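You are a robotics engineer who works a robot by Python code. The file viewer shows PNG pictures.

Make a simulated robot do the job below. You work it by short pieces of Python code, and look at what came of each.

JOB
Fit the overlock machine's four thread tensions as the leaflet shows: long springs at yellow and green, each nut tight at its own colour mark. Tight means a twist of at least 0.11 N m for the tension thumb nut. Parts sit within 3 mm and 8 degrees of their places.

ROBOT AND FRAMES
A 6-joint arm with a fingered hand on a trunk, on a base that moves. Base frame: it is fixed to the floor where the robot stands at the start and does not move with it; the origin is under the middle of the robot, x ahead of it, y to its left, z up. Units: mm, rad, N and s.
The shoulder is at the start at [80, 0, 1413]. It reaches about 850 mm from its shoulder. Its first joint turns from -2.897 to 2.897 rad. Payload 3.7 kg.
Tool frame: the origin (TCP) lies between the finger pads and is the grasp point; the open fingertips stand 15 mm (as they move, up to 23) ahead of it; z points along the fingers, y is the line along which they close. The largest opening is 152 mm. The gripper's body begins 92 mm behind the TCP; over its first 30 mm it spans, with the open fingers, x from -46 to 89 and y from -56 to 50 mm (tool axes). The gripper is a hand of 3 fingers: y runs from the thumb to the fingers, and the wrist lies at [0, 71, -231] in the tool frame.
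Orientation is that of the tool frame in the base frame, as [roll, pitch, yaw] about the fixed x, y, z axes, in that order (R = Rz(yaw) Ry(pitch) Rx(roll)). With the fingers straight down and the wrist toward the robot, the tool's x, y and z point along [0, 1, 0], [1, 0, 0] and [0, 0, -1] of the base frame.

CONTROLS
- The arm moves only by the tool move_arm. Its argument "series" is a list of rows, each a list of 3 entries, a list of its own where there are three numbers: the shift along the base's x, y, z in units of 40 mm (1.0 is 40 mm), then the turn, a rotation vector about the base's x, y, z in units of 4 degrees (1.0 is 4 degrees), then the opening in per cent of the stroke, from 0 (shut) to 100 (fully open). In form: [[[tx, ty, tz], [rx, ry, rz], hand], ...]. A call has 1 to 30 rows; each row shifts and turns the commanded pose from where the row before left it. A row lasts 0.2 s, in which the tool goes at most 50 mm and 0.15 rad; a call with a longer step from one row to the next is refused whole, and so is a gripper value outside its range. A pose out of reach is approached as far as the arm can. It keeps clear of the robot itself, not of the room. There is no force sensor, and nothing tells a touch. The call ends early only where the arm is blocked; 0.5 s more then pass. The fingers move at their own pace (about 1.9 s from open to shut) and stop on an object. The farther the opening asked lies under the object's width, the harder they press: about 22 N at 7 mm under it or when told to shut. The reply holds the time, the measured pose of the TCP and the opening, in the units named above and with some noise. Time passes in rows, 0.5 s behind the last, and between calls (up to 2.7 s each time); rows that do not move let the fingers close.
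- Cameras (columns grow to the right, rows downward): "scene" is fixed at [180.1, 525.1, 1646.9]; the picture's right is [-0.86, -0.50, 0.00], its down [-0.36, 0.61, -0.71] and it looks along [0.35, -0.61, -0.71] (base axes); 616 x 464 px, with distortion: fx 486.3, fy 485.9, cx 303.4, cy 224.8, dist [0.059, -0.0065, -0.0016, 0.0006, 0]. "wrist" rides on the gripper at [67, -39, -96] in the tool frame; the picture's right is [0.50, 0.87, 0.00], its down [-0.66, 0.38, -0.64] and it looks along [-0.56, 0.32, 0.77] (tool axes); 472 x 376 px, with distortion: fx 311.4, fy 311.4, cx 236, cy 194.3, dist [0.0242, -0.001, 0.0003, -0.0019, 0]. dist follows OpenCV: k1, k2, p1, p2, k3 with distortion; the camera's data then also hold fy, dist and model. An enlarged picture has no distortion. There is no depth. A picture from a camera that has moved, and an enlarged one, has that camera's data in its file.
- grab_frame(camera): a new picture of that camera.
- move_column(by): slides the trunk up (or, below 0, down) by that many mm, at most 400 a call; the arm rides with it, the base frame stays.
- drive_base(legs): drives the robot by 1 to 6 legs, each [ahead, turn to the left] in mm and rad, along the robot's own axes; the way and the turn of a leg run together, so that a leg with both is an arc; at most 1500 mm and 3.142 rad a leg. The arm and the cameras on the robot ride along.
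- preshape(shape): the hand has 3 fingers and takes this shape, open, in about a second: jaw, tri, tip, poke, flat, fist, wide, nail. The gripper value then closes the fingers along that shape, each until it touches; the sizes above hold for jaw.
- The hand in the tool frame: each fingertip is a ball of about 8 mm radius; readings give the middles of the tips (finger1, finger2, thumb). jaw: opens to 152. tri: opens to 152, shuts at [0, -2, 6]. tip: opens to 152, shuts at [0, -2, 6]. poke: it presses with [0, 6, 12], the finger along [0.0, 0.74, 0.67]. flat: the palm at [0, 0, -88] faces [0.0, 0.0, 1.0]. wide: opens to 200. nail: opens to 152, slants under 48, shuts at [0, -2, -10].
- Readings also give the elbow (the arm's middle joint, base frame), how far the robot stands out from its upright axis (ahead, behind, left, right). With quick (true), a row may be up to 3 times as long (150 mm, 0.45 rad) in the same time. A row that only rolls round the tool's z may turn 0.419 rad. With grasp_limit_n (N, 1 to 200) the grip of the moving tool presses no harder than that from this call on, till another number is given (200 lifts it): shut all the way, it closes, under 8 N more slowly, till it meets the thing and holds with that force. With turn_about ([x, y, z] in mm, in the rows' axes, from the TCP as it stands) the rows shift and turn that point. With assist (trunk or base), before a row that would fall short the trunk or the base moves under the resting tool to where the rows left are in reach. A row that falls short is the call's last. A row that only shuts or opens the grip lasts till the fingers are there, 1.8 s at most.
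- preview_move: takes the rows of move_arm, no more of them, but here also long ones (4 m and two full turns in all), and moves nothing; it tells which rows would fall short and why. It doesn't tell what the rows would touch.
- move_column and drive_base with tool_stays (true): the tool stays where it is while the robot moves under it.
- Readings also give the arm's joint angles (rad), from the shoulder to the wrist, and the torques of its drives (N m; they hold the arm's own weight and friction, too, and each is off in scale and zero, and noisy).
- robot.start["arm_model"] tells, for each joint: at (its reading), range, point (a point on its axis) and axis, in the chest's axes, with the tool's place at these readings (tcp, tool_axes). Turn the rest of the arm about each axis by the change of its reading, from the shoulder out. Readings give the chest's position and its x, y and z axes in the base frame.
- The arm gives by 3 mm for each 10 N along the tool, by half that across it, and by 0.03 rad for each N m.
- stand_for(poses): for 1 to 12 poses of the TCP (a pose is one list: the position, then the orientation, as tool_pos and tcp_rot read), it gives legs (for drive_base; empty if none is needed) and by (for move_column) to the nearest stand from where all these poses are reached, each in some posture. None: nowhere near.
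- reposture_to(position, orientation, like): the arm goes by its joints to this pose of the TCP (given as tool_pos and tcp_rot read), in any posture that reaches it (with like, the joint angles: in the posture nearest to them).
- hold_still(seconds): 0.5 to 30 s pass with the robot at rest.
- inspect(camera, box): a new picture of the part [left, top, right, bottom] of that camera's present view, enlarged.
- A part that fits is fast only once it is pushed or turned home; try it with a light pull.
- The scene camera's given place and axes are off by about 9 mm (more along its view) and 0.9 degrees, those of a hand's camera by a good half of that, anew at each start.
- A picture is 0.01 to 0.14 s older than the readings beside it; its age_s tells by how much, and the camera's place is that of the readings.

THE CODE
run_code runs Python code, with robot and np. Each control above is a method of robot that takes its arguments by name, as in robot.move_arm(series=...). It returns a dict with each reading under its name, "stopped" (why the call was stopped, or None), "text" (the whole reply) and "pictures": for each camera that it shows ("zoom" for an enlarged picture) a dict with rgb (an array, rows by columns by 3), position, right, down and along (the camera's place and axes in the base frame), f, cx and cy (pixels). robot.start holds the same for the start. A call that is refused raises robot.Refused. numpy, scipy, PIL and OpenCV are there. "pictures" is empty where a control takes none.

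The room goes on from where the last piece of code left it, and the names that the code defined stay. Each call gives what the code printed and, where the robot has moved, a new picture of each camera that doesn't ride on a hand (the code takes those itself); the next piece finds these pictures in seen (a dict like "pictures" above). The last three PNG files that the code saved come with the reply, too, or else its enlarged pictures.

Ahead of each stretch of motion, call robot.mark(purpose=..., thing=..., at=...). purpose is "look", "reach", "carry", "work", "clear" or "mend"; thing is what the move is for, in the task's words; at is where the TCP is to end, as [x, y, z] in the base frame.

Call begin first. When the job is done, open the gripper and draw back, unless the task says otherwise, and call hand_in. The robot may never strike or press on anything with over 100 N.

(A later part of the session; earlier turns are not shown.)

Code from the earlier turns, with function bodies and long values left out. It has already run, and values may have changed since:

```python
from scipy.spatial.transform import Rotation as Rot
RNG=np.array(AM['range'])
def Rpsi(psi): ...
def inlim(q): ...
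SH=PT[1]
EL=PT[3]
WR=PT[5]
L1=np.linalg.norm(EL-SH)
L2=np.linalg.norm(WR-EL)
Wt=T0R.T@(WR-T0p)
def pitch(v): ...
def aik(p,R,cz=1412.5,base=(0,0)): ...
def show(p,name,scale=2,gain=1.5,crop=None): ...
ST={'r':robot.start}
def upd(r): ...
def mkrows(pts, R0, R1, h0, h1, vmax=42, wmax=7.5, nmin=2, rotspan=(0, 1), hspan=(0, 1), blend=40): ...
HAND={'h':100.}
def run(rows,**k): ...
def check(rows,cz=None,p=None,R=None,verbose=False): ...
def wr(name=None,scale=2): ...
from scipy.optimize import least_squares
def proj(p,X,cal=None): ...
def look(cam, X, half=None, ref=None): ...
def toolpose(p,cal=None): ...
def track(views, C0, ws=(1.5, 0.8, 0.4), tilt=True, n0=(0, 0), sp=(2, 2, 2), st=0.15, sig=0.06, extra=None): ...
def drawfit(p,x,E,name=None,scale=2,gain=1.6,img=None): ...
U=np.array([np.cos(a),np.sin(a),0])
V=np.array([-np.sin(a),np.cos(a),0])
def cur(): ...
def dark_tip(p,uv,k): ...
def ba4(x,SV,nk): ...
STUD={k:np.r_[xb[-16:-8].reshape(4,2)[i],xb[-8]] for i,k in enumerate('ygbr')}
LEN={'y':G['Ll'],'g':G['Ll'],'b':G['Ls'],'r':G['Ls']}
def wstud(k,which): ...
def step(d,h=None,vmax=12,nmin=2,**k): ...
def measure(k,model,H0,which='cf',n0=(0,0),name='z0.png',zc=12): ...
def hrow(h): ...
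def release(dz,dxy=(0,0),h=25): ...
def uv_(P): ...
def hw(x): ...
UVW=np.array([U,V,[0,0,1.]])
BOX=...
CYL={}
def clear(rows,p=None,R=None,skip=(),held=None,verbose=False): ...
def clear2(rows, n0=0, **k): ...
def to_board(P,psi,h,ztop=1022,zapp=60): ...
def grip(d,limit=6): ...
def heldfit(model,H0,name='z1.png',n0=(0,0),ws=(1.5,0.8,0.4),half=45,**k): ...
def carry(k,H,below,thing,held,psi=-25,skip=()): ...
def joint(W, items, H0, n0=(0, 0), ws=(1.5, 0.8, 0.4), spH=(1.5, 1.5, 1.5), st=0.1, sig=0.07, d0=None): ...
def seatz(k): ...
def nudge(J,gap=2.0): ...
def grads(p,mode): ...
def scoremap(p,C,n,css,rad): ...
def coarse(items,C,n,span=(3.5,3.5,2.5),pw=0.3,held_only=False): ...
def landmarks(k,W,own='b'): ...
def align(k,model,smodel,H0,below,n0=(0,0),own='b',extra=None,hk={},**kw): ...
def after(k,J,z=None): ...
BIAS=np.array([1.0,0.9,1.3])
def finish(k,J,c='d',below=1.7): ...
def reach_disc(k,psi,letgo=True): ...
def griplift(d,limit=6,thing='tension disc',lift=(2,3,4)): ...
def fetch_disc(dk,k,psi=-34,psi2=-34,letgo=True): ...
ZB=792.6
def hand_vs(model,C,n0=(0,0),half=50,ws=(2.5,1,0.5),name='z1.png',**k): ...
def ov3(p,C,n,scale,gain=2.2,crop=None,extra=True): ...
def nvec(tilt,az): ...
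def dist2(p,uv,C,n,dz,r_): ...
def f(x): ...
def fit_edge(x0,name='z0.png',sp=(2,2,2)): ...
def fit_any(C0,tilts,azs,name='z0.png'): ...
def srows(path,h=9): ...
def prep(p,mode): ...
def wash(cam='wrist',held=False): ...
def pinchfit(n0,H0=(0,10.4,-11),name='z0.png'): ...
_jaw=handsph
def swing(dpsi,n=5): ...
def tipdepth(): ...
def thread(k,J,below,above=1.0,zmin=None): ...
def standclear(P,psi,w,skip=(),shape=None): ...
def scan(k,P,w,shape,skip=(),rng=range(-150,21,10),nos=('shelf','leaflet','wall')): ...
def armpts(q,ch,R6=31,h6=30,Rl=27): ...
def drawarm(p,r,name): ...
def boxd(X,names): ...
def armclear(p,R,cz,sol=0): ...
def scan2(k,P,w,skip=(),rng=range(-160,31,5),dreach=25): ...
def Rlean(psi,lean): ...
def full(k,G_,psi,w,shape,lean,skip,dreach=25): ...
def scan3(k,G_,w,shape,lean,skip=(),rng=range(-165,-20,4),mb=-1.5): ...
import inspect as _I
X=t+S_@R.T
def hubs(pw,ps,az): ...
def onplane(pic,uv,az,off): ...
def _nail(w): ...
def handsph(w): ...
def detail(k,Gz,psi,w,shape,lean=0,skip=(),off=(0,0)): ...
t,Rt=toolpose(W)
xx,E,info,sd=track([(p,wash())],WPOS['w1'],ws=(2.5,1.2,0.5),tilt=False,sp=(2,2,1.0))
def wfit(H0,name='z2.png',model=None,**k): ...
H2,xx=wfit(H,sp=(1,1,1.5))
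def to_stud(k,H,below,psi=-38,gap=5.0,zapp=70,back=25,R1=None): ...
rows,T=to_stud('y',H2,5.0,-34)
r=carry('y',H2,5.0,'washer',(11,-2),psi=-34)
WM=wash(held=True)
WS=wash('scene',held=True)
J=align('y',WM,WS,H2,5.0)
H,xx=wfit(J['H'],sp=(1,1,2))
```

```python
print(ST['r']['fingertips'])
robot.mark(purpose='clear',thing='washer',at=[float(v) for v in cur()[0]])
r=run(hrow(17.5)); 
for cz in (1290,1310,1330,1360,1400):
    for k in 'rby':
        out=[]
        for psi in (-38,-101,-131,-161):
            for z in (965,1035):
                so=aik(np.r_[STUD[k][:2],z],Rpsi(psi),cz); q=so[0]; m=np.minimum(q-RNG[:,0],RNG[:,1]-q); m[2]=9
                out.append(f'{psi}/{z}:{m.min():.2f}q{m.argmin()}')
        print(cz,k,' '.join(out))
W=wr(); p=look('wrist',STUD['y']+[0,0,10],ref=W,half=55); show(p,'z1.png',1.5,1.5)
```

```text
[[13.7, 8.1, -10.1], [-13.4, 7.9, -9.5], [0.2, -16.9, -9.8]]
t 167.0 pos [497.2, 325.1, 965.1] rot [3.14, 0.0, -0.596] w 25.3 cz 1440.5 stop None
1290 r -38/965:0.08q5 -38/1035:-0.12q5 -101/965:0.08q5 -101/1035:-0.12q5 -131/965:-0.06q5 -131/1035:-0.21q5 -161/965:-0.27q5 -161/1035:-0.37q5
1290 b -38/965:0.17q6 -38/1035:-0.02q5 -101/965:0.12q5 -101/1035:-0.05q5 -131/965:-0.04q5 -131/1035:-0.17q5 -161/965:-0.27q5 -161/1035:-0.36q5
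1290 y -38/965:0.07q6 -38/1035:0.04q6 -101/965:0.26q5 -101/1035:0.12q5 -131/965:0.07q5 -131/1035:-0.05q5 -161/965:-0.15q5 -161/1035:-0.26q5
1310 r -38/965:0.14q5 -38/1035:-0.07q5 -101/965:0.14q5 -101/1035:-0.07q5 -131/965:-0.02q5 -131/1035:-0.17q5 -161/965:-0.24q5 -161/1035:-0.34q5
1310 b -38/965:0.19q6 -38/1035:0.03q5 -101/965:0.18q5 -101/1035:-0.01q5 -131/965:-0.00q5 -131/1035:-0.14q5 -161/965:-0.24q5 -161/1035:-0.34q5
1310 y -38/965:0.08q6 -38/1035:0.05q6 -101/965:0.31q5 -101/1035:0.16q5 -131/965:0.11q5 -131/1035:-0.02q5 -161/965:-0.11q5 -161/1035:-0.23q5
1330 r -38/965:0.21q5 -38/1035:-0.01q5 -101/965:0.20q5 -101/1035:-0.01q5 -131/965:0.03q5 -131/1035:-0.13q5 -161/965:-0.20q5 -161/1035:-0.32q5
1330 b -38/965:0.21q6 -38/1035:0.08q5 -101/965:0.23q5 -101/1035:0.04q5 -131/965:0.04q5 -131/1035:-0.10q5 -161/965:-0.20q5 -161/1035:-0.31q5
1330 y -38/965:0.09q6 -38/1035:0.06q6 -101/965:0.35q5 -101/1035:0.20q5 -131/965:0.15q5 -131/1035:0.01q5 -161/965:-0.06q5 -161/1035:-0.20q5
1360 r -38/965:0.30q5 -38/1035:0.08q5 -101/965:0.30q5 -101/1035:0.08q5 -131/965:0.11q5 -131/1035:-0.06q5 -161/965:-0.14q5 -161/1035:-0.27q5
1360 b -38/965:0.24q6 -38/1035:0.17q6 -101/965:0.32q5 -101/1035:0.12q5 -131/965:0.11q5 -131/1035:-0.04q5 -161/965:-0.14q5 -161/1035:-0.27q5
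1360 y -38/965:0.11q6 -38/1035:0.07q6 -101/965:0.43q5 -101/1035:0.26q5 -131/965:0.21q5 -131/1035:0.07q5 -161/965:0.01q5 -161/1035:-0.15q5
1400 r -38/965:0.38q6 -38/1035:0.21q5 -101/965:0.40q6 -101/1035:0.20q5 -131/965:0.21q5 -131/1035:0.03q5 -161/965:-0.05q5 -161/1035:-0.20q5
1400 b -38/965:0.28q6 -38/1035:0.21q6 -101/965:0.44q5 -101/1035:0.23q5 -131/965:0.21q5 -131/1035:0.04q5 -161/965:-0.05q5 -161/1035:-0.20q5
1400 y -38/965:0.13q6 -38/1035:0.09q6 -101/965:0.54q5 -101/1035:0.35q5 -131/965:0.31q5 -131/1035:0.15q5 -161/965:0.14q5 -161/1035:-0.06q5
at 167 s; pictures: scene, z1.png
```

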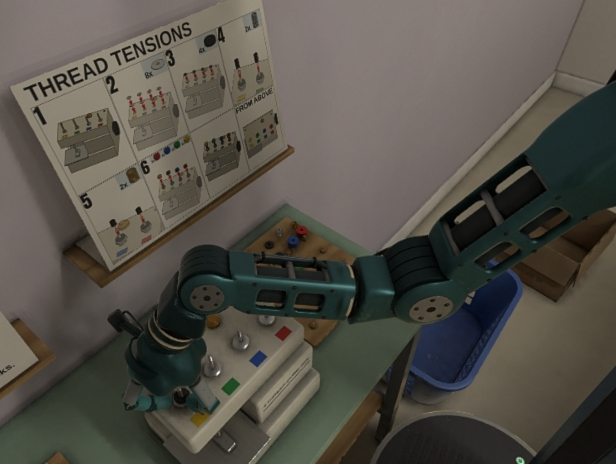

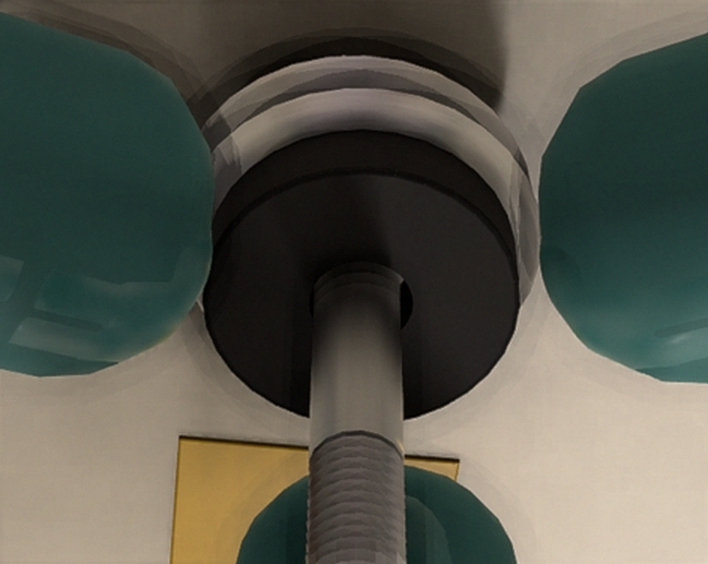

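```python
def pathclear(rows,p=None,R=None,cz=None,skip=(),held=None,h0=None,sub=3,n0=0,shape=None):
    if p is None: p,R=cur()
    cz=ST['r']['chest position'][2] if cz is None else cz; worst={}; lim=9; reach=1e9; side=set()
    hs=handsph if shape is None else (_jaw if shape=='jaw' else _nail)
    for i,(t,w,h) in enumerate(rows):
        for j in range(sub):
            p=p+np.array(t)*40/sub; R=Rot.from_rotvec(np.radians(np.array(w)*4/sub)).as_matrix()@R
            so=aik(p,R,cz)
            if not so: lim=-9; continue
            lim=min(lim,inlim(so[0])); reach=min(reach,L1+L2-np.linalg.norm(p+R@Wt-SH-[0,0,cz]))
            if abs(so[0][6])>2: side.add('A' if so[0][6]>0 else 'B')
            if i<n0: continue
            for n,d in boxd(armpts(so[0],[0,0,cz],34,31,30),('shelf','leaflet','wall','head')).items(): worst['arm-'+n]=min(worst.get('arm-'+n,1e9),d)
            S,rad=hs(max(h*1.52,held[0]*2 if held else 0)); S,rad=S[:-2],rad[:-2]; X=p+S@R.T; Y=X@UVW.T
            for n,(lo,hi) in BOX.items():
                d=(np.linalg.norm(np.maximum(0,np.maximum(np.array(lo)-Y,Y-np.array(hi))),axis=1)-rad).min(); worst[n]=min(worst.get(n,1e9),d)
            if held: X=np.r_[X,[p+R@[0,0,held[1]-held[0]]]]; rad=np.r_[rad,held[0]]
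            for n,(cx,cy,cr,zt) in CYL.items():
                if n in skip: continue
                d=(np.hypot(np.maximum(0,np.hypot(X[:,0]-cx,X[:,1]-cy)-cr),np.maximum(0,X[:,2]-zt))-rad).min(); worst[n]=min(worst.get(n,1e9),d)
    c={k:round(float(v),1) for k,v in sorted(worst.items(),key=lambda kv:kv[1])[:6]}
    print(f'  {len(rows)} rows, joint margin {lim:.2f}, reach margin {reach:.0f}, side {side}',c); return dict(c=c,m=min(c.values()),lim=lim,reach=reach,side=side,p=p,R=R)
for k in 'ygbr': CYL['stack'+k]=(STUD[k][0],STUD[k][1],13.5,STUD[k][2]+12)
R3=Rlean(-91,3); G3=np.r_[CYL['w3'][:2],ZB+8+9]-R3@[0,-0.4,-10]; print(G3)
p0,R0=cur(); dcz=-115
stage=G3-U*60+[0,0,32-dcz]
rowsA=mkrows([p0,np.r_[p0[:2],1034],U*470+V*125+[0,0,1020],stage+[0,0,45]-U*35,stage],R0,R3,17.5,17.5,blend=50,rotspan=(0.35,0.95))
a=pathclear(rowsA,skip=('stacky',))
b=pathclear(step([0,0,dcz]),a['p'],a['R'],cz=1440.5+dcz*0.5)
rowsB=mkrows([stage+[0,0,dcz],G3+[0,0,26],G3],R3,R3,17.5,17.5,blend=20,vmax=30)
b=pathclear(rowsB,stage+[0,0,dcz],R3,cz=1440.5+dcz,skip=('w3',))
b=pathclear(step([0,0,-9]),G3,R3,cz=1440.5+dcz,skip=('w3',))
for f_ in (0,.25,.5,.75,1): pathclear(hrow(17.5),stage+[0,0,dcz*f_],R3,cz=1440.5+dcz*f_)
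```

```text
[ 641.04 -116.76  799.59]
  16 rows, joint margin 0.10, reach margin 86, side {'A'} {'leaflet': -15.2, 'shelf': -9.3, 'study': 7.5, 'stackg': 16.2, 'head': 18.7, 'studg': 19.2}
  12 rows, joint margin 0.07, reach margin 67, side {'A'} {'shelf': -22.0, 'leaflet': -15.2, 'ng': 22.9, 'nb': 25.1, 'pin5': 28.8, 'peg5': 33.5}
  4 rows, joint margin 0.11, reach margin 31, side {'A'} {'arm-shelf': 2.3, 'L2': 3.3, 'nb': 4.0, 'wall': 5.5, 'w2': 10.4, 'pin6': 15.2}
  2 rows, joint margin 0.16, reach margin 27, side {'A'} {'nb': 2.5, 'L2': 3.2, 'wall': 5.5, 'w2': 5.7, 'nr': 10.3, 'pin6': 10.9}
  1 rows, joint margin 0.11, reach margin 99, side {'A'} {'leaflet': -15.2, 'shelf': -4.6, 'arm-leaflet': 56.5, 'wall': 65.5, 'arm-shelf': 98.6, 'ng': 136.2}
  1 rows, joint margin 0.11, reach margin 99, side {'A'} {'shelf': -22.0, 'leaflet': -8.9, 'arm-leaflet': 56.5, 'wall': 65.5, 'arm-shelf': 78.1, 'ng': 107.6}
  1 rows, joint margin 0.11, reach margin 99, side {'A'} {'shelf': 3.0, 'leaflet': 18.6, 'arm-leaflet': 56.5, 'arm-shelf': 59.5, 'wall': 65.5, 'ng': 79.0}
  1 rows, joint margin 0.11, reach margin 99, side {'A'} {'shelf': 24.2, 'leaflet': 41.4, 'arm-shelf': 48.1, 'ng': 50.6, 'nb': 52.0, 'pin5': 56.0}
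  1 rows, joint margin 0.11, reach margin 99, side {'A'} {'ng': 22.9, 'nb': 25.1, 'pin5': 28.8, 'peg5': 33.5, 'w2': 36.3, 'pin2': 36.7}
at 167 s; pictures: none, as the robot has not moved
```

```python
def P3(u,v,z): return U*u+V*v+np.array([0,0,z],float)
stage=P3(505,25,1005)
Rm=Rlean(-80,3)
rowsA=mkrows([p0,np.r_[p0[:2],1034],P3(470,130,1020),stage],R0,Rm,17.5,17.5,blend=50,rotspan=(0.35,1))
a=pathclear(rowsA,skip=('stacky',))
for f_ in (0,.5,1): pathclear(hrow(17.5),stage+[0,0,dcz*f_],Rm,cz=1440.5+dcz*f_)
rowsB=mkrows([stage+[0,0,dcz],G3-U*55+[0,0,34],G3+[0,0,22],G3],Rm,R3,17.5,17.5,blend=20,vmax=36,rotspan=(0,0.6))
b=pathclear(rowsB,stage+[0,0,dcz],Rm,cz=1440.5+dcz,skip=('w3',))
print(robot.preview_move(series=rowsA)['text'][:400])
```

```text
13 rows, joint margin 0.20, reach margin 86, side {'A'} {'study': 7.4, 'stackg': 16.3, 'head': 18.9, 'studg': 19.2, 'studr': 31.8, 'studb': 35.3}
  1 rows, joint margin 0.21, reach margin 201, side {'A'} {'leaflet': 46.7, 'shelf': 56.3, 'wall': 139.7, 'arm-leaflet': 141.3, 'head': 150.5, 'wheel': 156.9}
  1 rows, joint margin 0.21, reach margin 201, side {'A'} {'shelf': 40.6, 'leaflet': 46.7, 'wheel': 122.4, 'head': 126.3, 'ng': 139.6, 'wall': 139.7}
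  1 rows, joint margin 0.21, reach margin 201, side {'A'} {'shelf': 42.1, 'leaflet': 56.7, 'ng': 82.8, 'qd7': 85.0, 'qd6': 86.3, 'pin2': 88.1}
  8 rows, joint margin 0.11, reach margin 31, side {'A'} {'L2': 3.3, 'nb': 4.0, 'arm-shelf': 4.7, 'wall': 5.5, 'w2': 10.4, 'pin6': 15.2}
every row is in reach
fingertips at the last pose, as now bent (base frame): [[493.0, -89.0, 1015.0], [486.0, -53.0, 1015.0], [522.0, -65.0, 1017.0]]
at 167 s; pictures: scene
```

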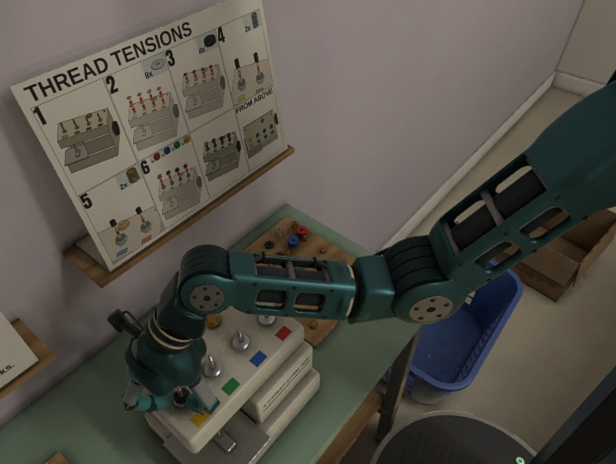

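```python
robot.mark(purpose='reach',thing='washer',at=[float(v) for v in G3-[0,0,8]])
run(rowsA); upd(robot.move_column(by=1440.5+dcz-ST['r']['chest position'][2]))
p1,R1=cur(); E3=G3-U*12+[0,0,21]
rowsB=mkrows([p1,G3-U*60+[0,0,34],E3],R1,R3,17.5,17.5,blend=30,vmax=36,rotspan=(0,0.7))
b=pathclear(rowsB,skip=('w3',)); assert b['m']>5 and b['lim']>0.05
run(rowsB)
W=wr('z1.png'); t,Rt=toolpose(W); X=np.r_[CYL['w3'][:2],797.6]; p=look('wrist',X,ref=W,half=50)
xx,E,info,sd=track([(p,wash())],X,ws=(2.5,1.2,0.5),tilt=False,sp=(2,2,1.0)); H=Rt.T@(xx[:3]-t); print('washer in tool',H,info,'world',xx[:3]-X,sd,'TCP',t)
a1=drawfit(p,xx,E,'z2.png',scale=1)
q=look('scene',t+Rt@Wt*0.7,half=90); show(q,'z0.png',2,1.5)
```

```text
t 170.1 pos [500.5, -68.7, 1006.9] rot [-3.096, -0.025, -1.397] w 25.5 cz 1440.5 stop None
t 172.0 pos [500.3, -68.6, 891.3] rot [-3.094, -0.025, -1.394] w 25.5 cz 1327.0 stop None
Traceback (most recent call last):
  File "code120", line 5, in <module>
    b=pathclear(rowsB,skip=('w3',)); assert b['m']>5 and b['lim']>0.05
  File "code118", line 8, in pathclear
    so=aik(p,R,cz)
  File "code8", line 19, in aik
    q[1]=q0[1]-sg*(a1-p1); q[3]=q0[3]-sg*((a2-a1)-(p2-p1))
    ~^^^
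ValueError: setting an array element with a sequence.
at 172 s; pictures: scene
```

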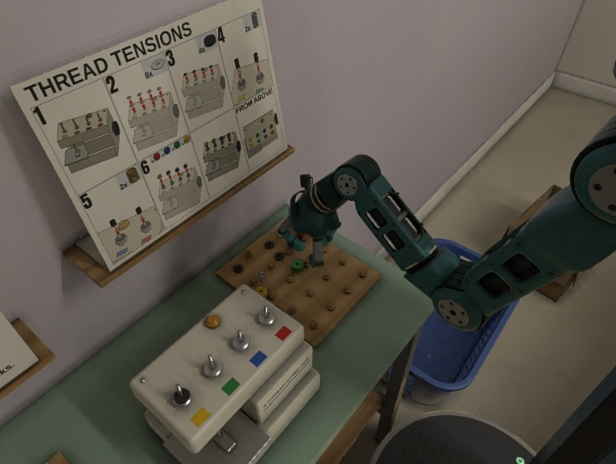

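```python
p1=pitch(EL-SH); p2=pitch(WR-EL)
pa,Ra=cur(); print(aik(pa,Ra,ST['r']['chest position'][2])[0],ST['r']['joint angles'])
E3=G3-U*12+[0,0,21]
rowsB=mkrows([pa,G3-U*60+[0,0,34],E3],Ra,R3,17.5,17.5,blend=30,vmax=36,rotspan=(0,0.7))
b=pathclear(rowsB,skip=('w3',)); assert b['m']>5 and b['lim']>0.05
run(rowsB)
def seew(k):
    W=wr('z1.png'); t,Rt=toolpose(W); X=np.r_[CYL[k][:2],797.6]; p=look('wrist',X,ref=W,half=50)
    xx,E,info,sd=track([(p,wash())],X,ws=(2.5,1.2,0.5),tilt=False,sp=(2,2,1.0)); H=Rt.T@(xx[:3]-t); print('washer in tool',H,info,'world',xx[:3]-X,sd,'TCP',t)
    drawfit(p,xx,E,'z2.png',scale=1); return W,t,Rt,xx[:3]
W,t,Rt,Xw=seew('w3')
q=look('scene',t+Rt@Wt*0.7,half=90); show(q,'z0.png',2,1.5)
```

```text
[ 0.22  0.23  0.    1.93  0.25 -1.45  2.79] [0.223, 0.227, 0.0, 1.932, 0.25, -1.452, 2.796]
  7 rows, joint margin 0.11, reach margin 52, side {'A'} {'arm-shelf': 12.6, 'nb': 13.4, 'wall': 17.5, 'L2': 21.3, 'pin5': 22.6, 'pin6': 23.5}
t 173.9 pos [629.8, -113.5, 819.5] rot [-3.092, -0.005, -1.59] w 25.5 cz 1327.0 stop None
washer in tool [ 1.75 -8.65 21.38] [(70, 69), (43, 40), (41, 41)] world [-1.36  0.07  1.08] [0.04 0.09 0.19 0.   0.  ] TCP [ 629.9  -114.53  819.59]
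at 174 s; pictures: scene, z1.png, z2.png, z0.png
```

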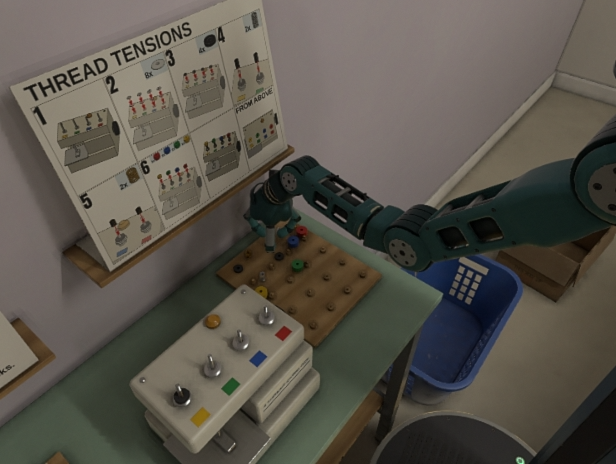

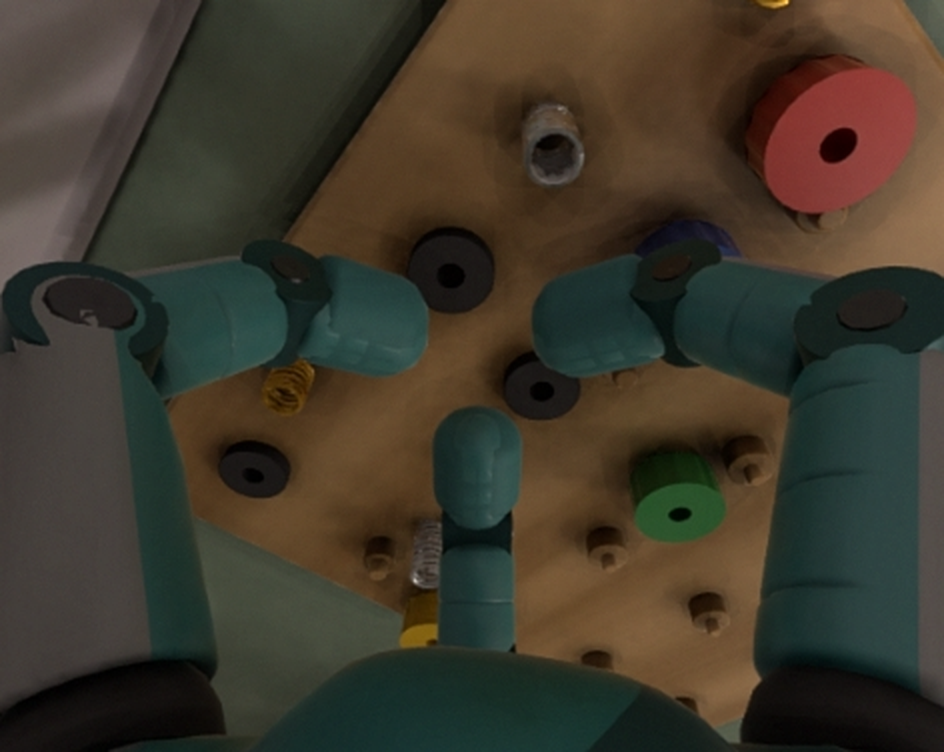

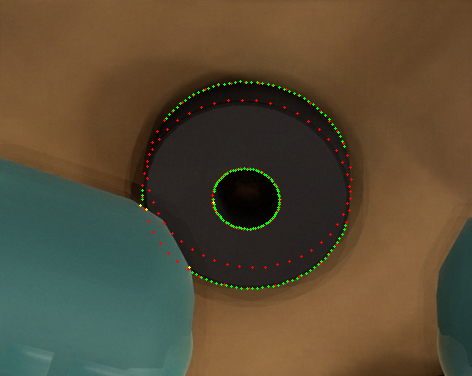

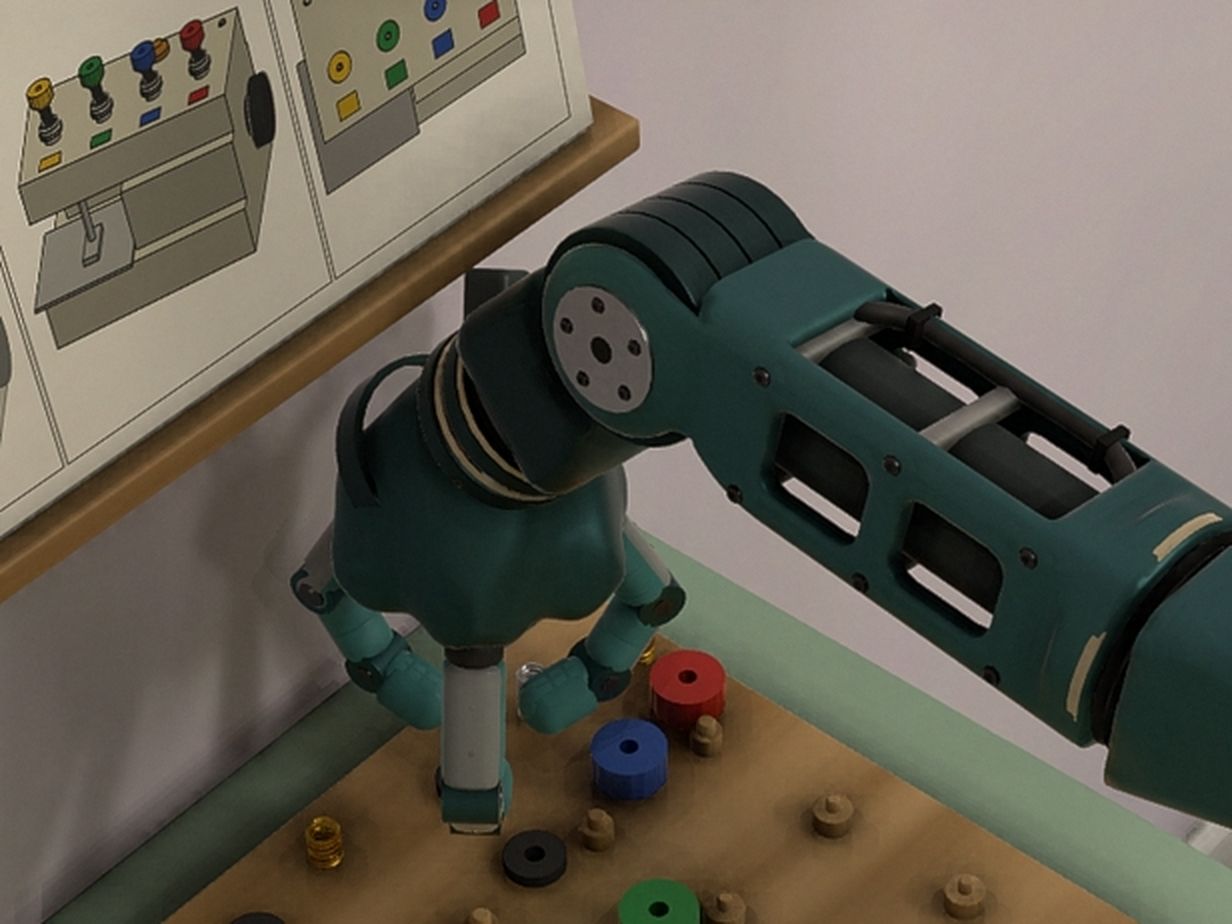

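```python
R3b=Rlean(-91,1.2)
Gw=Xw+[0,0,3+7.5]-R3b@[0,-0.4,-10]   # tips 7.5 above their standing height
for ln in (0,1.2,2): pathclear(hrow(17.5),Xw+[0,0,3]-Rlean(-91,ln)@[0,-0.4,-10],Rlean(-91,ln),skip=('w3',)+tuple(n for n in CYL if n[0]=='p'))
rows=mkrows([t,Gw+[0,0,11],Gw],Rt,R3b,17.5,17.5,blend=8,vmax=12,rotspan=(0.45,1))
b=pathclear(rows,t,Rt,skip=('w3',))
```

```text
1 rows, joint margin 0.17, reach margin 20, side {'A'} {'wall': 1.5, 'nb': 1.6, 'L2': 4.2, 'w2': 5.4, 'arm-shelf': 8.3, 'nr': 11.4}
  1 rows, joint margin 0.17, reach margin 23, side {'A'} {'nb': 1.4, 'wall': 3.6, 'L2': 4.3, 'w2': 5.2, 'nr': 11.0, 'arm-shelf': 12.9}
  1 rows, joint margin 0.17, reach margin 25, side {'A'} {'nb': 1.3, 'L2': 4.4, 'w2': 5.0, 'wall': 5.1, 'nr': 10.7, 'arm-shelf': 16.0}
  2 rows, joint margin 0.14, reach margin 27, side {'A'} {'nb': 3.1, 'wall': 3.6, 'L2': 4.3, 'arm-shelf': 5.4, 'w2': 9.7, 'pin6': 14.6}
at 174 s; pictures: none, as the robot has not moved
```

```python
for px in [(201,2),(150,118),(88,256)]:
    o,dv=np.array(W['position']),None
    s=least_squares(lambda x:proj(W,np.r_[x,784.6])[0]-np.array(px)/2,[700,-150]); print(uv_(np.r_[s.x,784.6]))
rows=mkrows([t,Gw+[0,0,11],Gw],Rt,R3b,17.5,17.5,blend=8,vmax=10,rotspan=(0.45,1),nmin=3)
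b=pathclear(rows,t,Rt,skip=('w3',)); assert b['m']>2.5
run(rows); W,t,Rt,Xw2=seew('w3'); print(ST['r']['fingertips'])
```

```text
[725.84  -4.88 784.6 ]
[725.16  25.   784.6 ]
[724.14  71.01 784.6 ]
  4 rows, joint margin 0.13, reach margin 27, side {'A'} {'nb': 3.1, 'wall': 3.6, 'L2': 4.3, 'arm-shelf': 5.4, 'w2': 9.7, 'pin6': 14.6}
t 175.0 pos [640.0, -116.0, 801.3] rot [-3.117, -0.002, -1.592] w 25.5 cz 1327.0 stop None
washer in tool [-0.01  0.24  1.65] [(68, 66), (54, 52), (41, 38)] world [-0.83 -0.27  1.53] [0.05 0.09 0.15 0.   0.  ] TCP [ 640.3  -116.95  800.79]
[[19.0, 11.2, -9.1], [-18.7, 10.4, -9.7], [-0.7, -20.7, -10.0]]
at 175 s; pictures: scene, z1.png, z2.png
```

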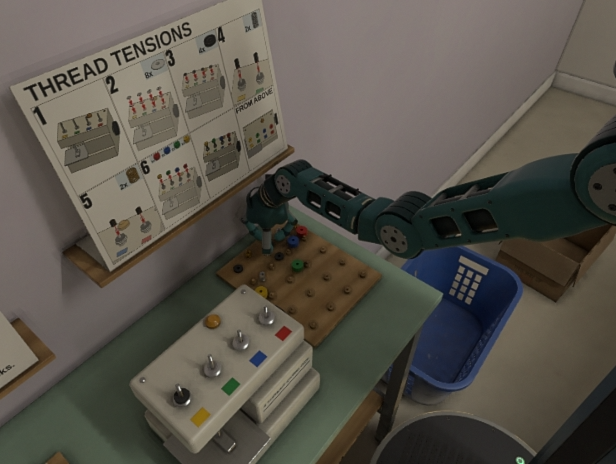

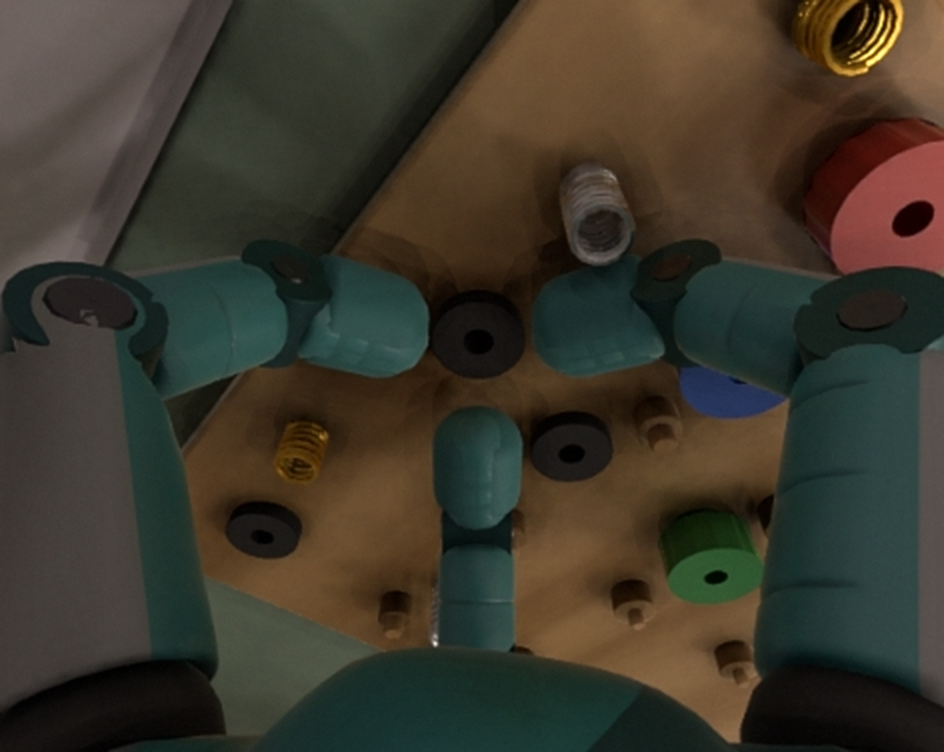

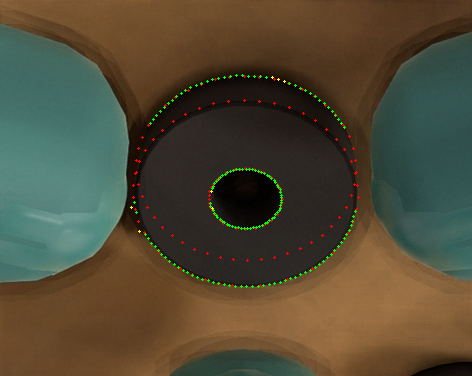

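```python
def takew(Xw,t,Rt,lift=(3,6,9,10)):
    d=Xw-(t+Rt@[0,-0.4,-8.3])
    rows=step(d,nmin=2)+hrow(HAND['h'])+hrow(0)*4
    r=run(rows,grasp_limit_n=5); print(r['fingertips']); H,xx=wfit([0,-0.4,-7.5],tilt=False)
    assert 15.5<r['gripper_width']<20 and H[2]<-7.0
    robot.mark(purpose='carry',thing='washer',at=[float(v) for v in np.r_[STUD[TGT][:2],964.5]])
    r=run([[[0,0,z/40],[0,0,0],0] for z in lift],grasp_limit_n=3); print(r['fingertips'])
    return wfit(H,sp=(1,1,1.5))
TGT='g'
H,xx=takew(Xw2,t,Rt,lift=(3,6,8))
```

```text
t 177.2 pos [638.5, -116.5, 789.9] rot [-3.116, -0.001, -1.591] w 17.7 cz 1327.0 stop None
[[15.4, 8.1, -10.5], [-15.0, 9.0, -10.0], [0.0, -16.2, -11.1]]
washer in tool [ 0.43  0.21 -9.3 ] tilt [0. 0.] [(67, 64), (26, 22), (23, 22)] world [ 638.66 -117.62  799.58] TCP [ 639.12 -117.21  790.29]
t 178.4 pos [638.8, -116.3, 806.5] rot [-3.116, -0.003, -1.591] w 16.9 cz 1327.0 stop None
[[13.7, 8.3, -9.6], [-13.9, 8.6, -10.3], [0.2, -16.3, -9.5]]
washer in tool [ 0.12 -0.12 -7.35] tilt [3.23 5.18] [(66, 59), (28, 28), (25, 24)] world [ 638.63 -116.93  813.69] TCP [ 638.7  -116.83  806.34]
at 178 s; pictures: scene, z2.png
```

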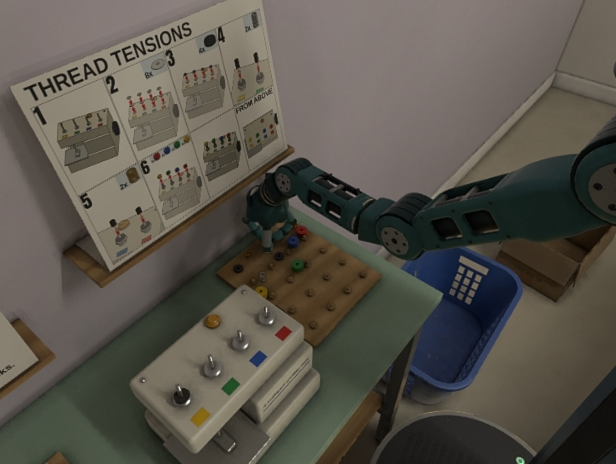

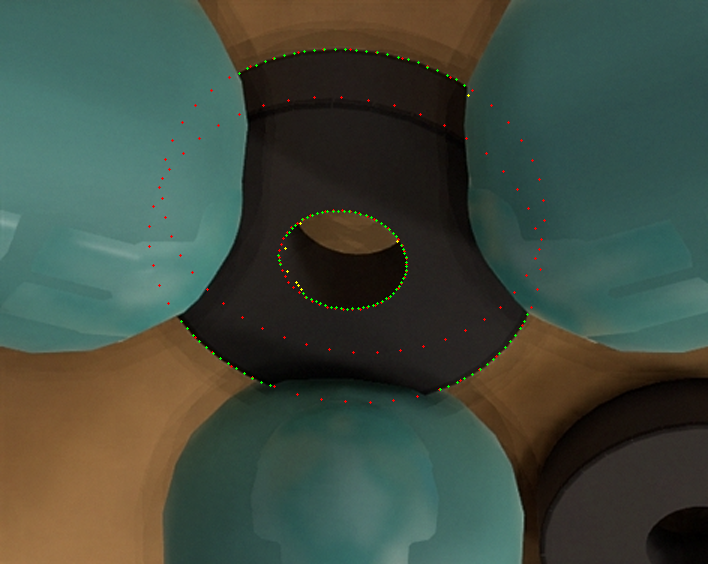

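```python
def level(psi,nt,frac=1.0):
    R=Rpsi(psi); n=R@nt; n=n/np.linalg.norm(n); ax=np.cross(n,[0,0,1.]); s=np.linalg.norm(ax)
    return Rot.from_rotvec(ax/max(s,1e-9)*np.arcsin(s)*frac).as_matrix()@R
def carry_rows(k,H,below,R1,gap=5.5,out=True,ztop=None,rotspan=(0.3,0.85),lift=14,uu=480):
    pa,Ra=cur(); T=STUD[k]+[0,0,LEN[k]+gap+below]-R1@H-BIAS; u0,v0,_=uv_(pa)
    zt=ztop or max(T[2]+12,(1026 if k=='r' else 1028 if k=='b' else 1034)-14.5+tipdepth())
    pts=[pa]
    if u0>560: pts+=[pa+[0,0,lift]-U*3,pa-U*45+[0,0,lift+22],P3(min(u0-70,520),min(v0,70),pa[2]+110)]
    else: pts+=[pa+[0,0,30],P3(min(u0,510),min(v0,80),pa[2]+110)]
    pts+=[P3(uu,125,zt),np.r_[T[:2],zt],T]
    return mkrows(pts,Ra,R1,HAND['h'],HAND['h'],blend=45,rotspan=rotspan,vmax=40),T
nt=Rt.T@np.r_[xx[3:],1]; R1=level(-38,nt,0.8)
rows,T=carry_rows('g',H,5.0,R1); c=pathclear(rows,skip=('w3','studg'),held=(11,-2)); print(check(rows).round(2))
```

```text
17 rows, joint margin 0.04, reach margin 35, side {'A'} {'arm-shelf': 0.2, 'wall': 6.1, 'L2': 9.7, 'nb': 9.8, 'shelf': 13.1, 'arm-leaflet': 15.1}
[0.13 0.11 0.09 0.07 0.04 0.04 0.06 0.07 0.07 0.07 0.08 0.1  0.12 0.14 0.1  0.08 0.09]
at 178 s; pictures: none, as the robot has not moved
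```

```python
from scipy.spatial.transform import Slerp
def keyrows(keys,h0=None,h1=None,vmax=40,wmax=7.5,blend=40,hspan=(0,1),nmin=2,slow0=None,slow1=None):
    # keys: list of (point, R or None); rounded polyline, rotation by arc length between the keys that have one
    pts=[np.array(k[0],float) for k in keys]; h0=HAND['h'] if h0 is None else h0; h1=h0 if h1 is None else h1
    path=[pts[0]]; idx=[0]
    for i in range(1,len(pts)-1):
        a,b,c=pts[i-1],pts[i],pts[i+1]; la,lc=np.linalg.norm(b-a),np.linalg.norm(c-b)
        r=min(blend,la*(0.8 if i==1 else 0.5),lc*(0.8 if i==len(pts)-2 else 0.5)); s=b+(a-b)/la*r; e=b+(c-b)/lc*r
        idx.append(len(path)+6)
        for t in np.linspace(0,1,13): path.append((1-t)**2*s+2*t*(1-t)*b+t*t*e)
    idx.append(len(path)); path.append(pts[-1]); path=np.array(path)
    s=np.r_[0,np.cumsum(np.linalg.norm(np.diff(path,axis=0),axis=1)+1e-6)]
    ks=[(s[i],k[1]) for i,k in zip(idx,keys) if k[1] is not None]
    sl=Slerp([k[0] for k in ks],Rot.from_matrix([k[1] for k in ks]))
    ss=np.linspace(0,s[-1],400); ss[-1]=s[-1]; RR=sl(ss); da=np.degrees((RR[1:]*RR[:-1].inv()).magnitude()); ds=np.diff(ss); sm=0.5*(ss[1:]+ss[:-1])
    v=np.minimum(vmax,np.minimum((slow0 or 10)+0.6*sm,(slow1 or 10)+0.6*(s[-1]-sm)))
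    tt=np.r_[0,np.cumsum(np.maximum(ds/v,da/wmax))]; n=max(nmin,int(np.ceil(tt[-1]))); sk=np.interp(np.linspace(0,tt[-1],n+1),tt,ss)
    P=np.array([np.interp(sk,s,path[:,j]) for j in range(3)]).T; RR=sl(np.clip(sk,0,s[-1])); w=np.degrees((RR[1:]*RR[:-1].inv()).as_rotvec())
    fh=np.clip((sk/s[-1]-hspan[0])/(hspan[1]-hspan[0]+1e-9),0,1)
    return [[list((P[i+1]-P[i])/40),list(w[i]/4),float(h0+(h1-h0)*fh[i+1])] for i in range(n)]
def curpsi_(): R=cur()[1]; return np.degrees(np.arctan2(R[1,0]-R[0,1]*-1,R[0,0]-R[1,1]))
def carry_rows(k,H,below,R1,gap=5.5,ztop=None,lift=14,uu=480,lean=5,dpsi=0,psim=None):
    pa,Ra=cur(); T=STUD[k]+[0,0,LEN[k]+gap+below]-R1@H-BIAS; u0,v0,_=uv_(pa); ps=curpsi_()
    zt=ztop or max(T[2]+12,(1026 if k=='r' else 1028 if k=='b' else 1034)-14.5+tipdepth())
    ks=[(pa,Ra)]
    if u0>600: ks+=[(pa+[0,0,lift]-U*2,Rlean(ps,lean)),(pa-U*45+[0,0,lift+18],Rlean(ps+dpsi,lean)),(P3(min(u0-70,525),min(v0,70),pa[2]+105),None if psim is None else Rlean(psim,lean))]
    else: ks+=[(pa+[0,0,30],Ra),(P3(min(u0,510),min(v0,80),pa[2]+110),None if psim is None else Rlean(psim,lean))]
    ks+=[(P3(uu,125,zt),None),(np.r_[T[:2],zt],R1),(T,R1)]
    return keyrows(ks,blend=40),T
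print(curpsi_())
rows,T=carry_rows('g',H,5.0,R1,psim=-78); c=pathclear(rows,skip=('w3','studg'),held=(11,-2)); print(check(rows).round(2)); print((np.linalg.norm([r[0] for r in rows],axis=1)*40).round())
```

```text
-91.15711983674899
  17 rows, joint margin 0.07, reach margin 38, side {'A'} {'arm-shelf': 5.7, 'shelf': 8.0, 'wall': 8.6, 'nb': 9.3, 'L2': 9.9, 'w2': 17.8}
[0.14 0.12 0.14 0.21 0.26 0.26 0.22 0.19 0.15 0.11 0.09 0.08 0.07 0.07 0.07 0.08 0.09]
[13. 23. 37. 39. 38. 38. 39. 39. 39. 38. 39. 39. 39. 39. 37. 23. 13.]
at 178 s; pictures: none, as the robot has not moved
```

```python
exec(_I.getsource(carry_rows).replace('min(u0-70,525)','min(u0-70,508)'))
rows,T=carry_rows('g',H,5.0,R1,psim=-78); c=pathclear(rows,skip=('w3','studg'),held=(11,-2)); assert c['m']>5 and c['lim']>0.04
CYL.pop('w3'); r=run(rows); print(r['fingertips']); assert 14<r['gripper_width']<20
J=align('g',WM,WS,H,5.0)
```

```text
17 rows, joint margin 0.07, reach margin 38, side {'A'} {'arm-shelf': 5.7, 'wall': 8.7, 'nb': 9.3, 'L2': 10.0, 'shelf': 16.9, 'w2': 17.8}
t 182.3 pos [486.5, 267.7, 1005.3] rot [-3.082, 0.076, -0.661] w 16.7 cz 1327.0 stop None
[[13.7, 8.3, -9.6], [-13.9, 8.6, -10.3], [0.3, -14.4, -9.1]]
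 held [ 0.03  0.55 -6.01] tilt [ 1.25 -2.88] coarse [ 0.42  1.12 -0.54] pose fix [ 0.35  1.04 -0.79  0.54 -0.38  1.02] 
  [('wh', 68, 60), ('wh', 25, 25), ('wh', 24, 23), ('sh', 36, 31), ('sh', 14, 14), ('sh', 11, 10), ('wb', 17, 17), ('wt', 0, 0), ('wb', 9, 6)] 
  to tip [ 1.25  0.19 -3.59] quality 0.88
at 182 s; pictures: scene, z0.png
```

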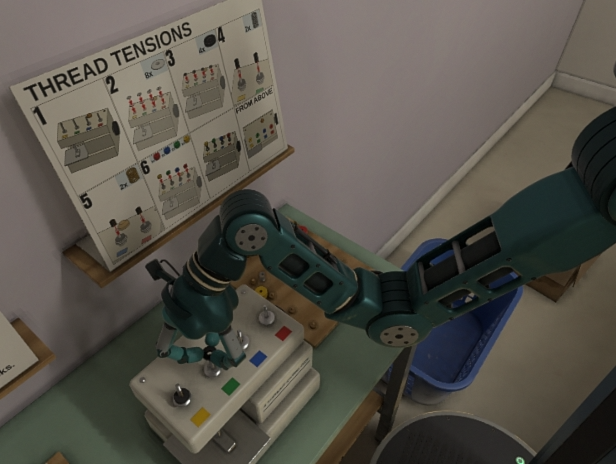

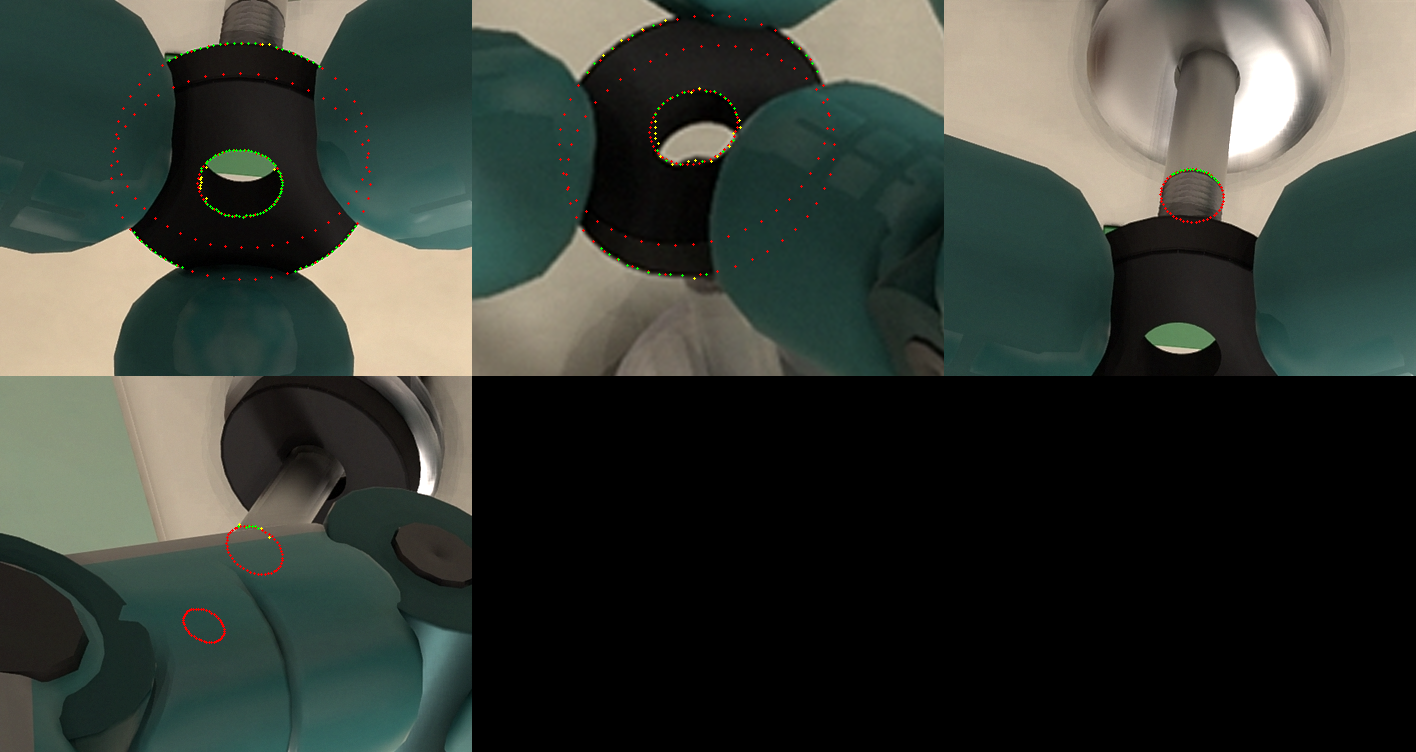

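```python
def thread(k,J,below,above=1.0,vmax=10,skip=()):
    o=J['off']; bottom=(J['C']-J['n']*below)[2]; tz=cur()[0][2]
    dz=max(seatz(k)+above-bottom,(951.5+tipdepth()+1.0)-tz)
    d1=min(0,o[2]+1.2)
    rows=step([o[0],o[1],d1],nmin=1 if np.hypot(o[0],o[1])<0.8 else 2)
    if np.hypot(o[0],o[1])>0.8: rows+=hrow(HAND['h'])
    rem=dz-d1
    rows+=[[[0,0,-2/40],[0,0,0],HAND['h']],[[0,0,-4/40],[0,0,0],HAND['h']]]+step([0,0,rem+6],vmax=vmax)
    print(' lower by',round(dz,1),'ends',round(bottom+dz-seatz(k),1),'over the seat')
    c=pathclear(rows,skip=('stud'+k,'stack'+k)+tuple(skip),held=(9,-20)); assert c['m']>2 and c['lim']>0.01
    return run(rows)
finish('g',J,'w',5.0); print(ST['r']['fingertips'])
H,xx=wfit(J['H'],sp=(1,1,2))
```

```text
lower by -39.1 ends 1.0 over the seat
  10 rows, joint margin 0.09, reach margin 169, side {'A'} {'stackb': 11.9, 'head': 12.6, 'stacky': 14.0, 'study': 17.8, 'studb': 19.6, 'knob': 21.8}
t 184.8 pos [488.5, 268.5, 964.5] rot [-3.081, 0.076, -0.661] w 16.5 cz 1327.0 stop None
 TCP [488.46 267.63 964.01] w 16.5
[[13.3, 8.6, -10.3], [-13.9, 8.6, -10.3], [0.3, -14.4, -9.1]]
washer in tool [ 0.35  0.54 -6.42] tilt [ 1.11 -3.44] [(64, 47), (25, 24), (23, 23)] world [488.55 266.38 970.34] TCP [488.46 267.63 964.01]
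at 185 s; pictures: scene, z1.png, z2.png
```

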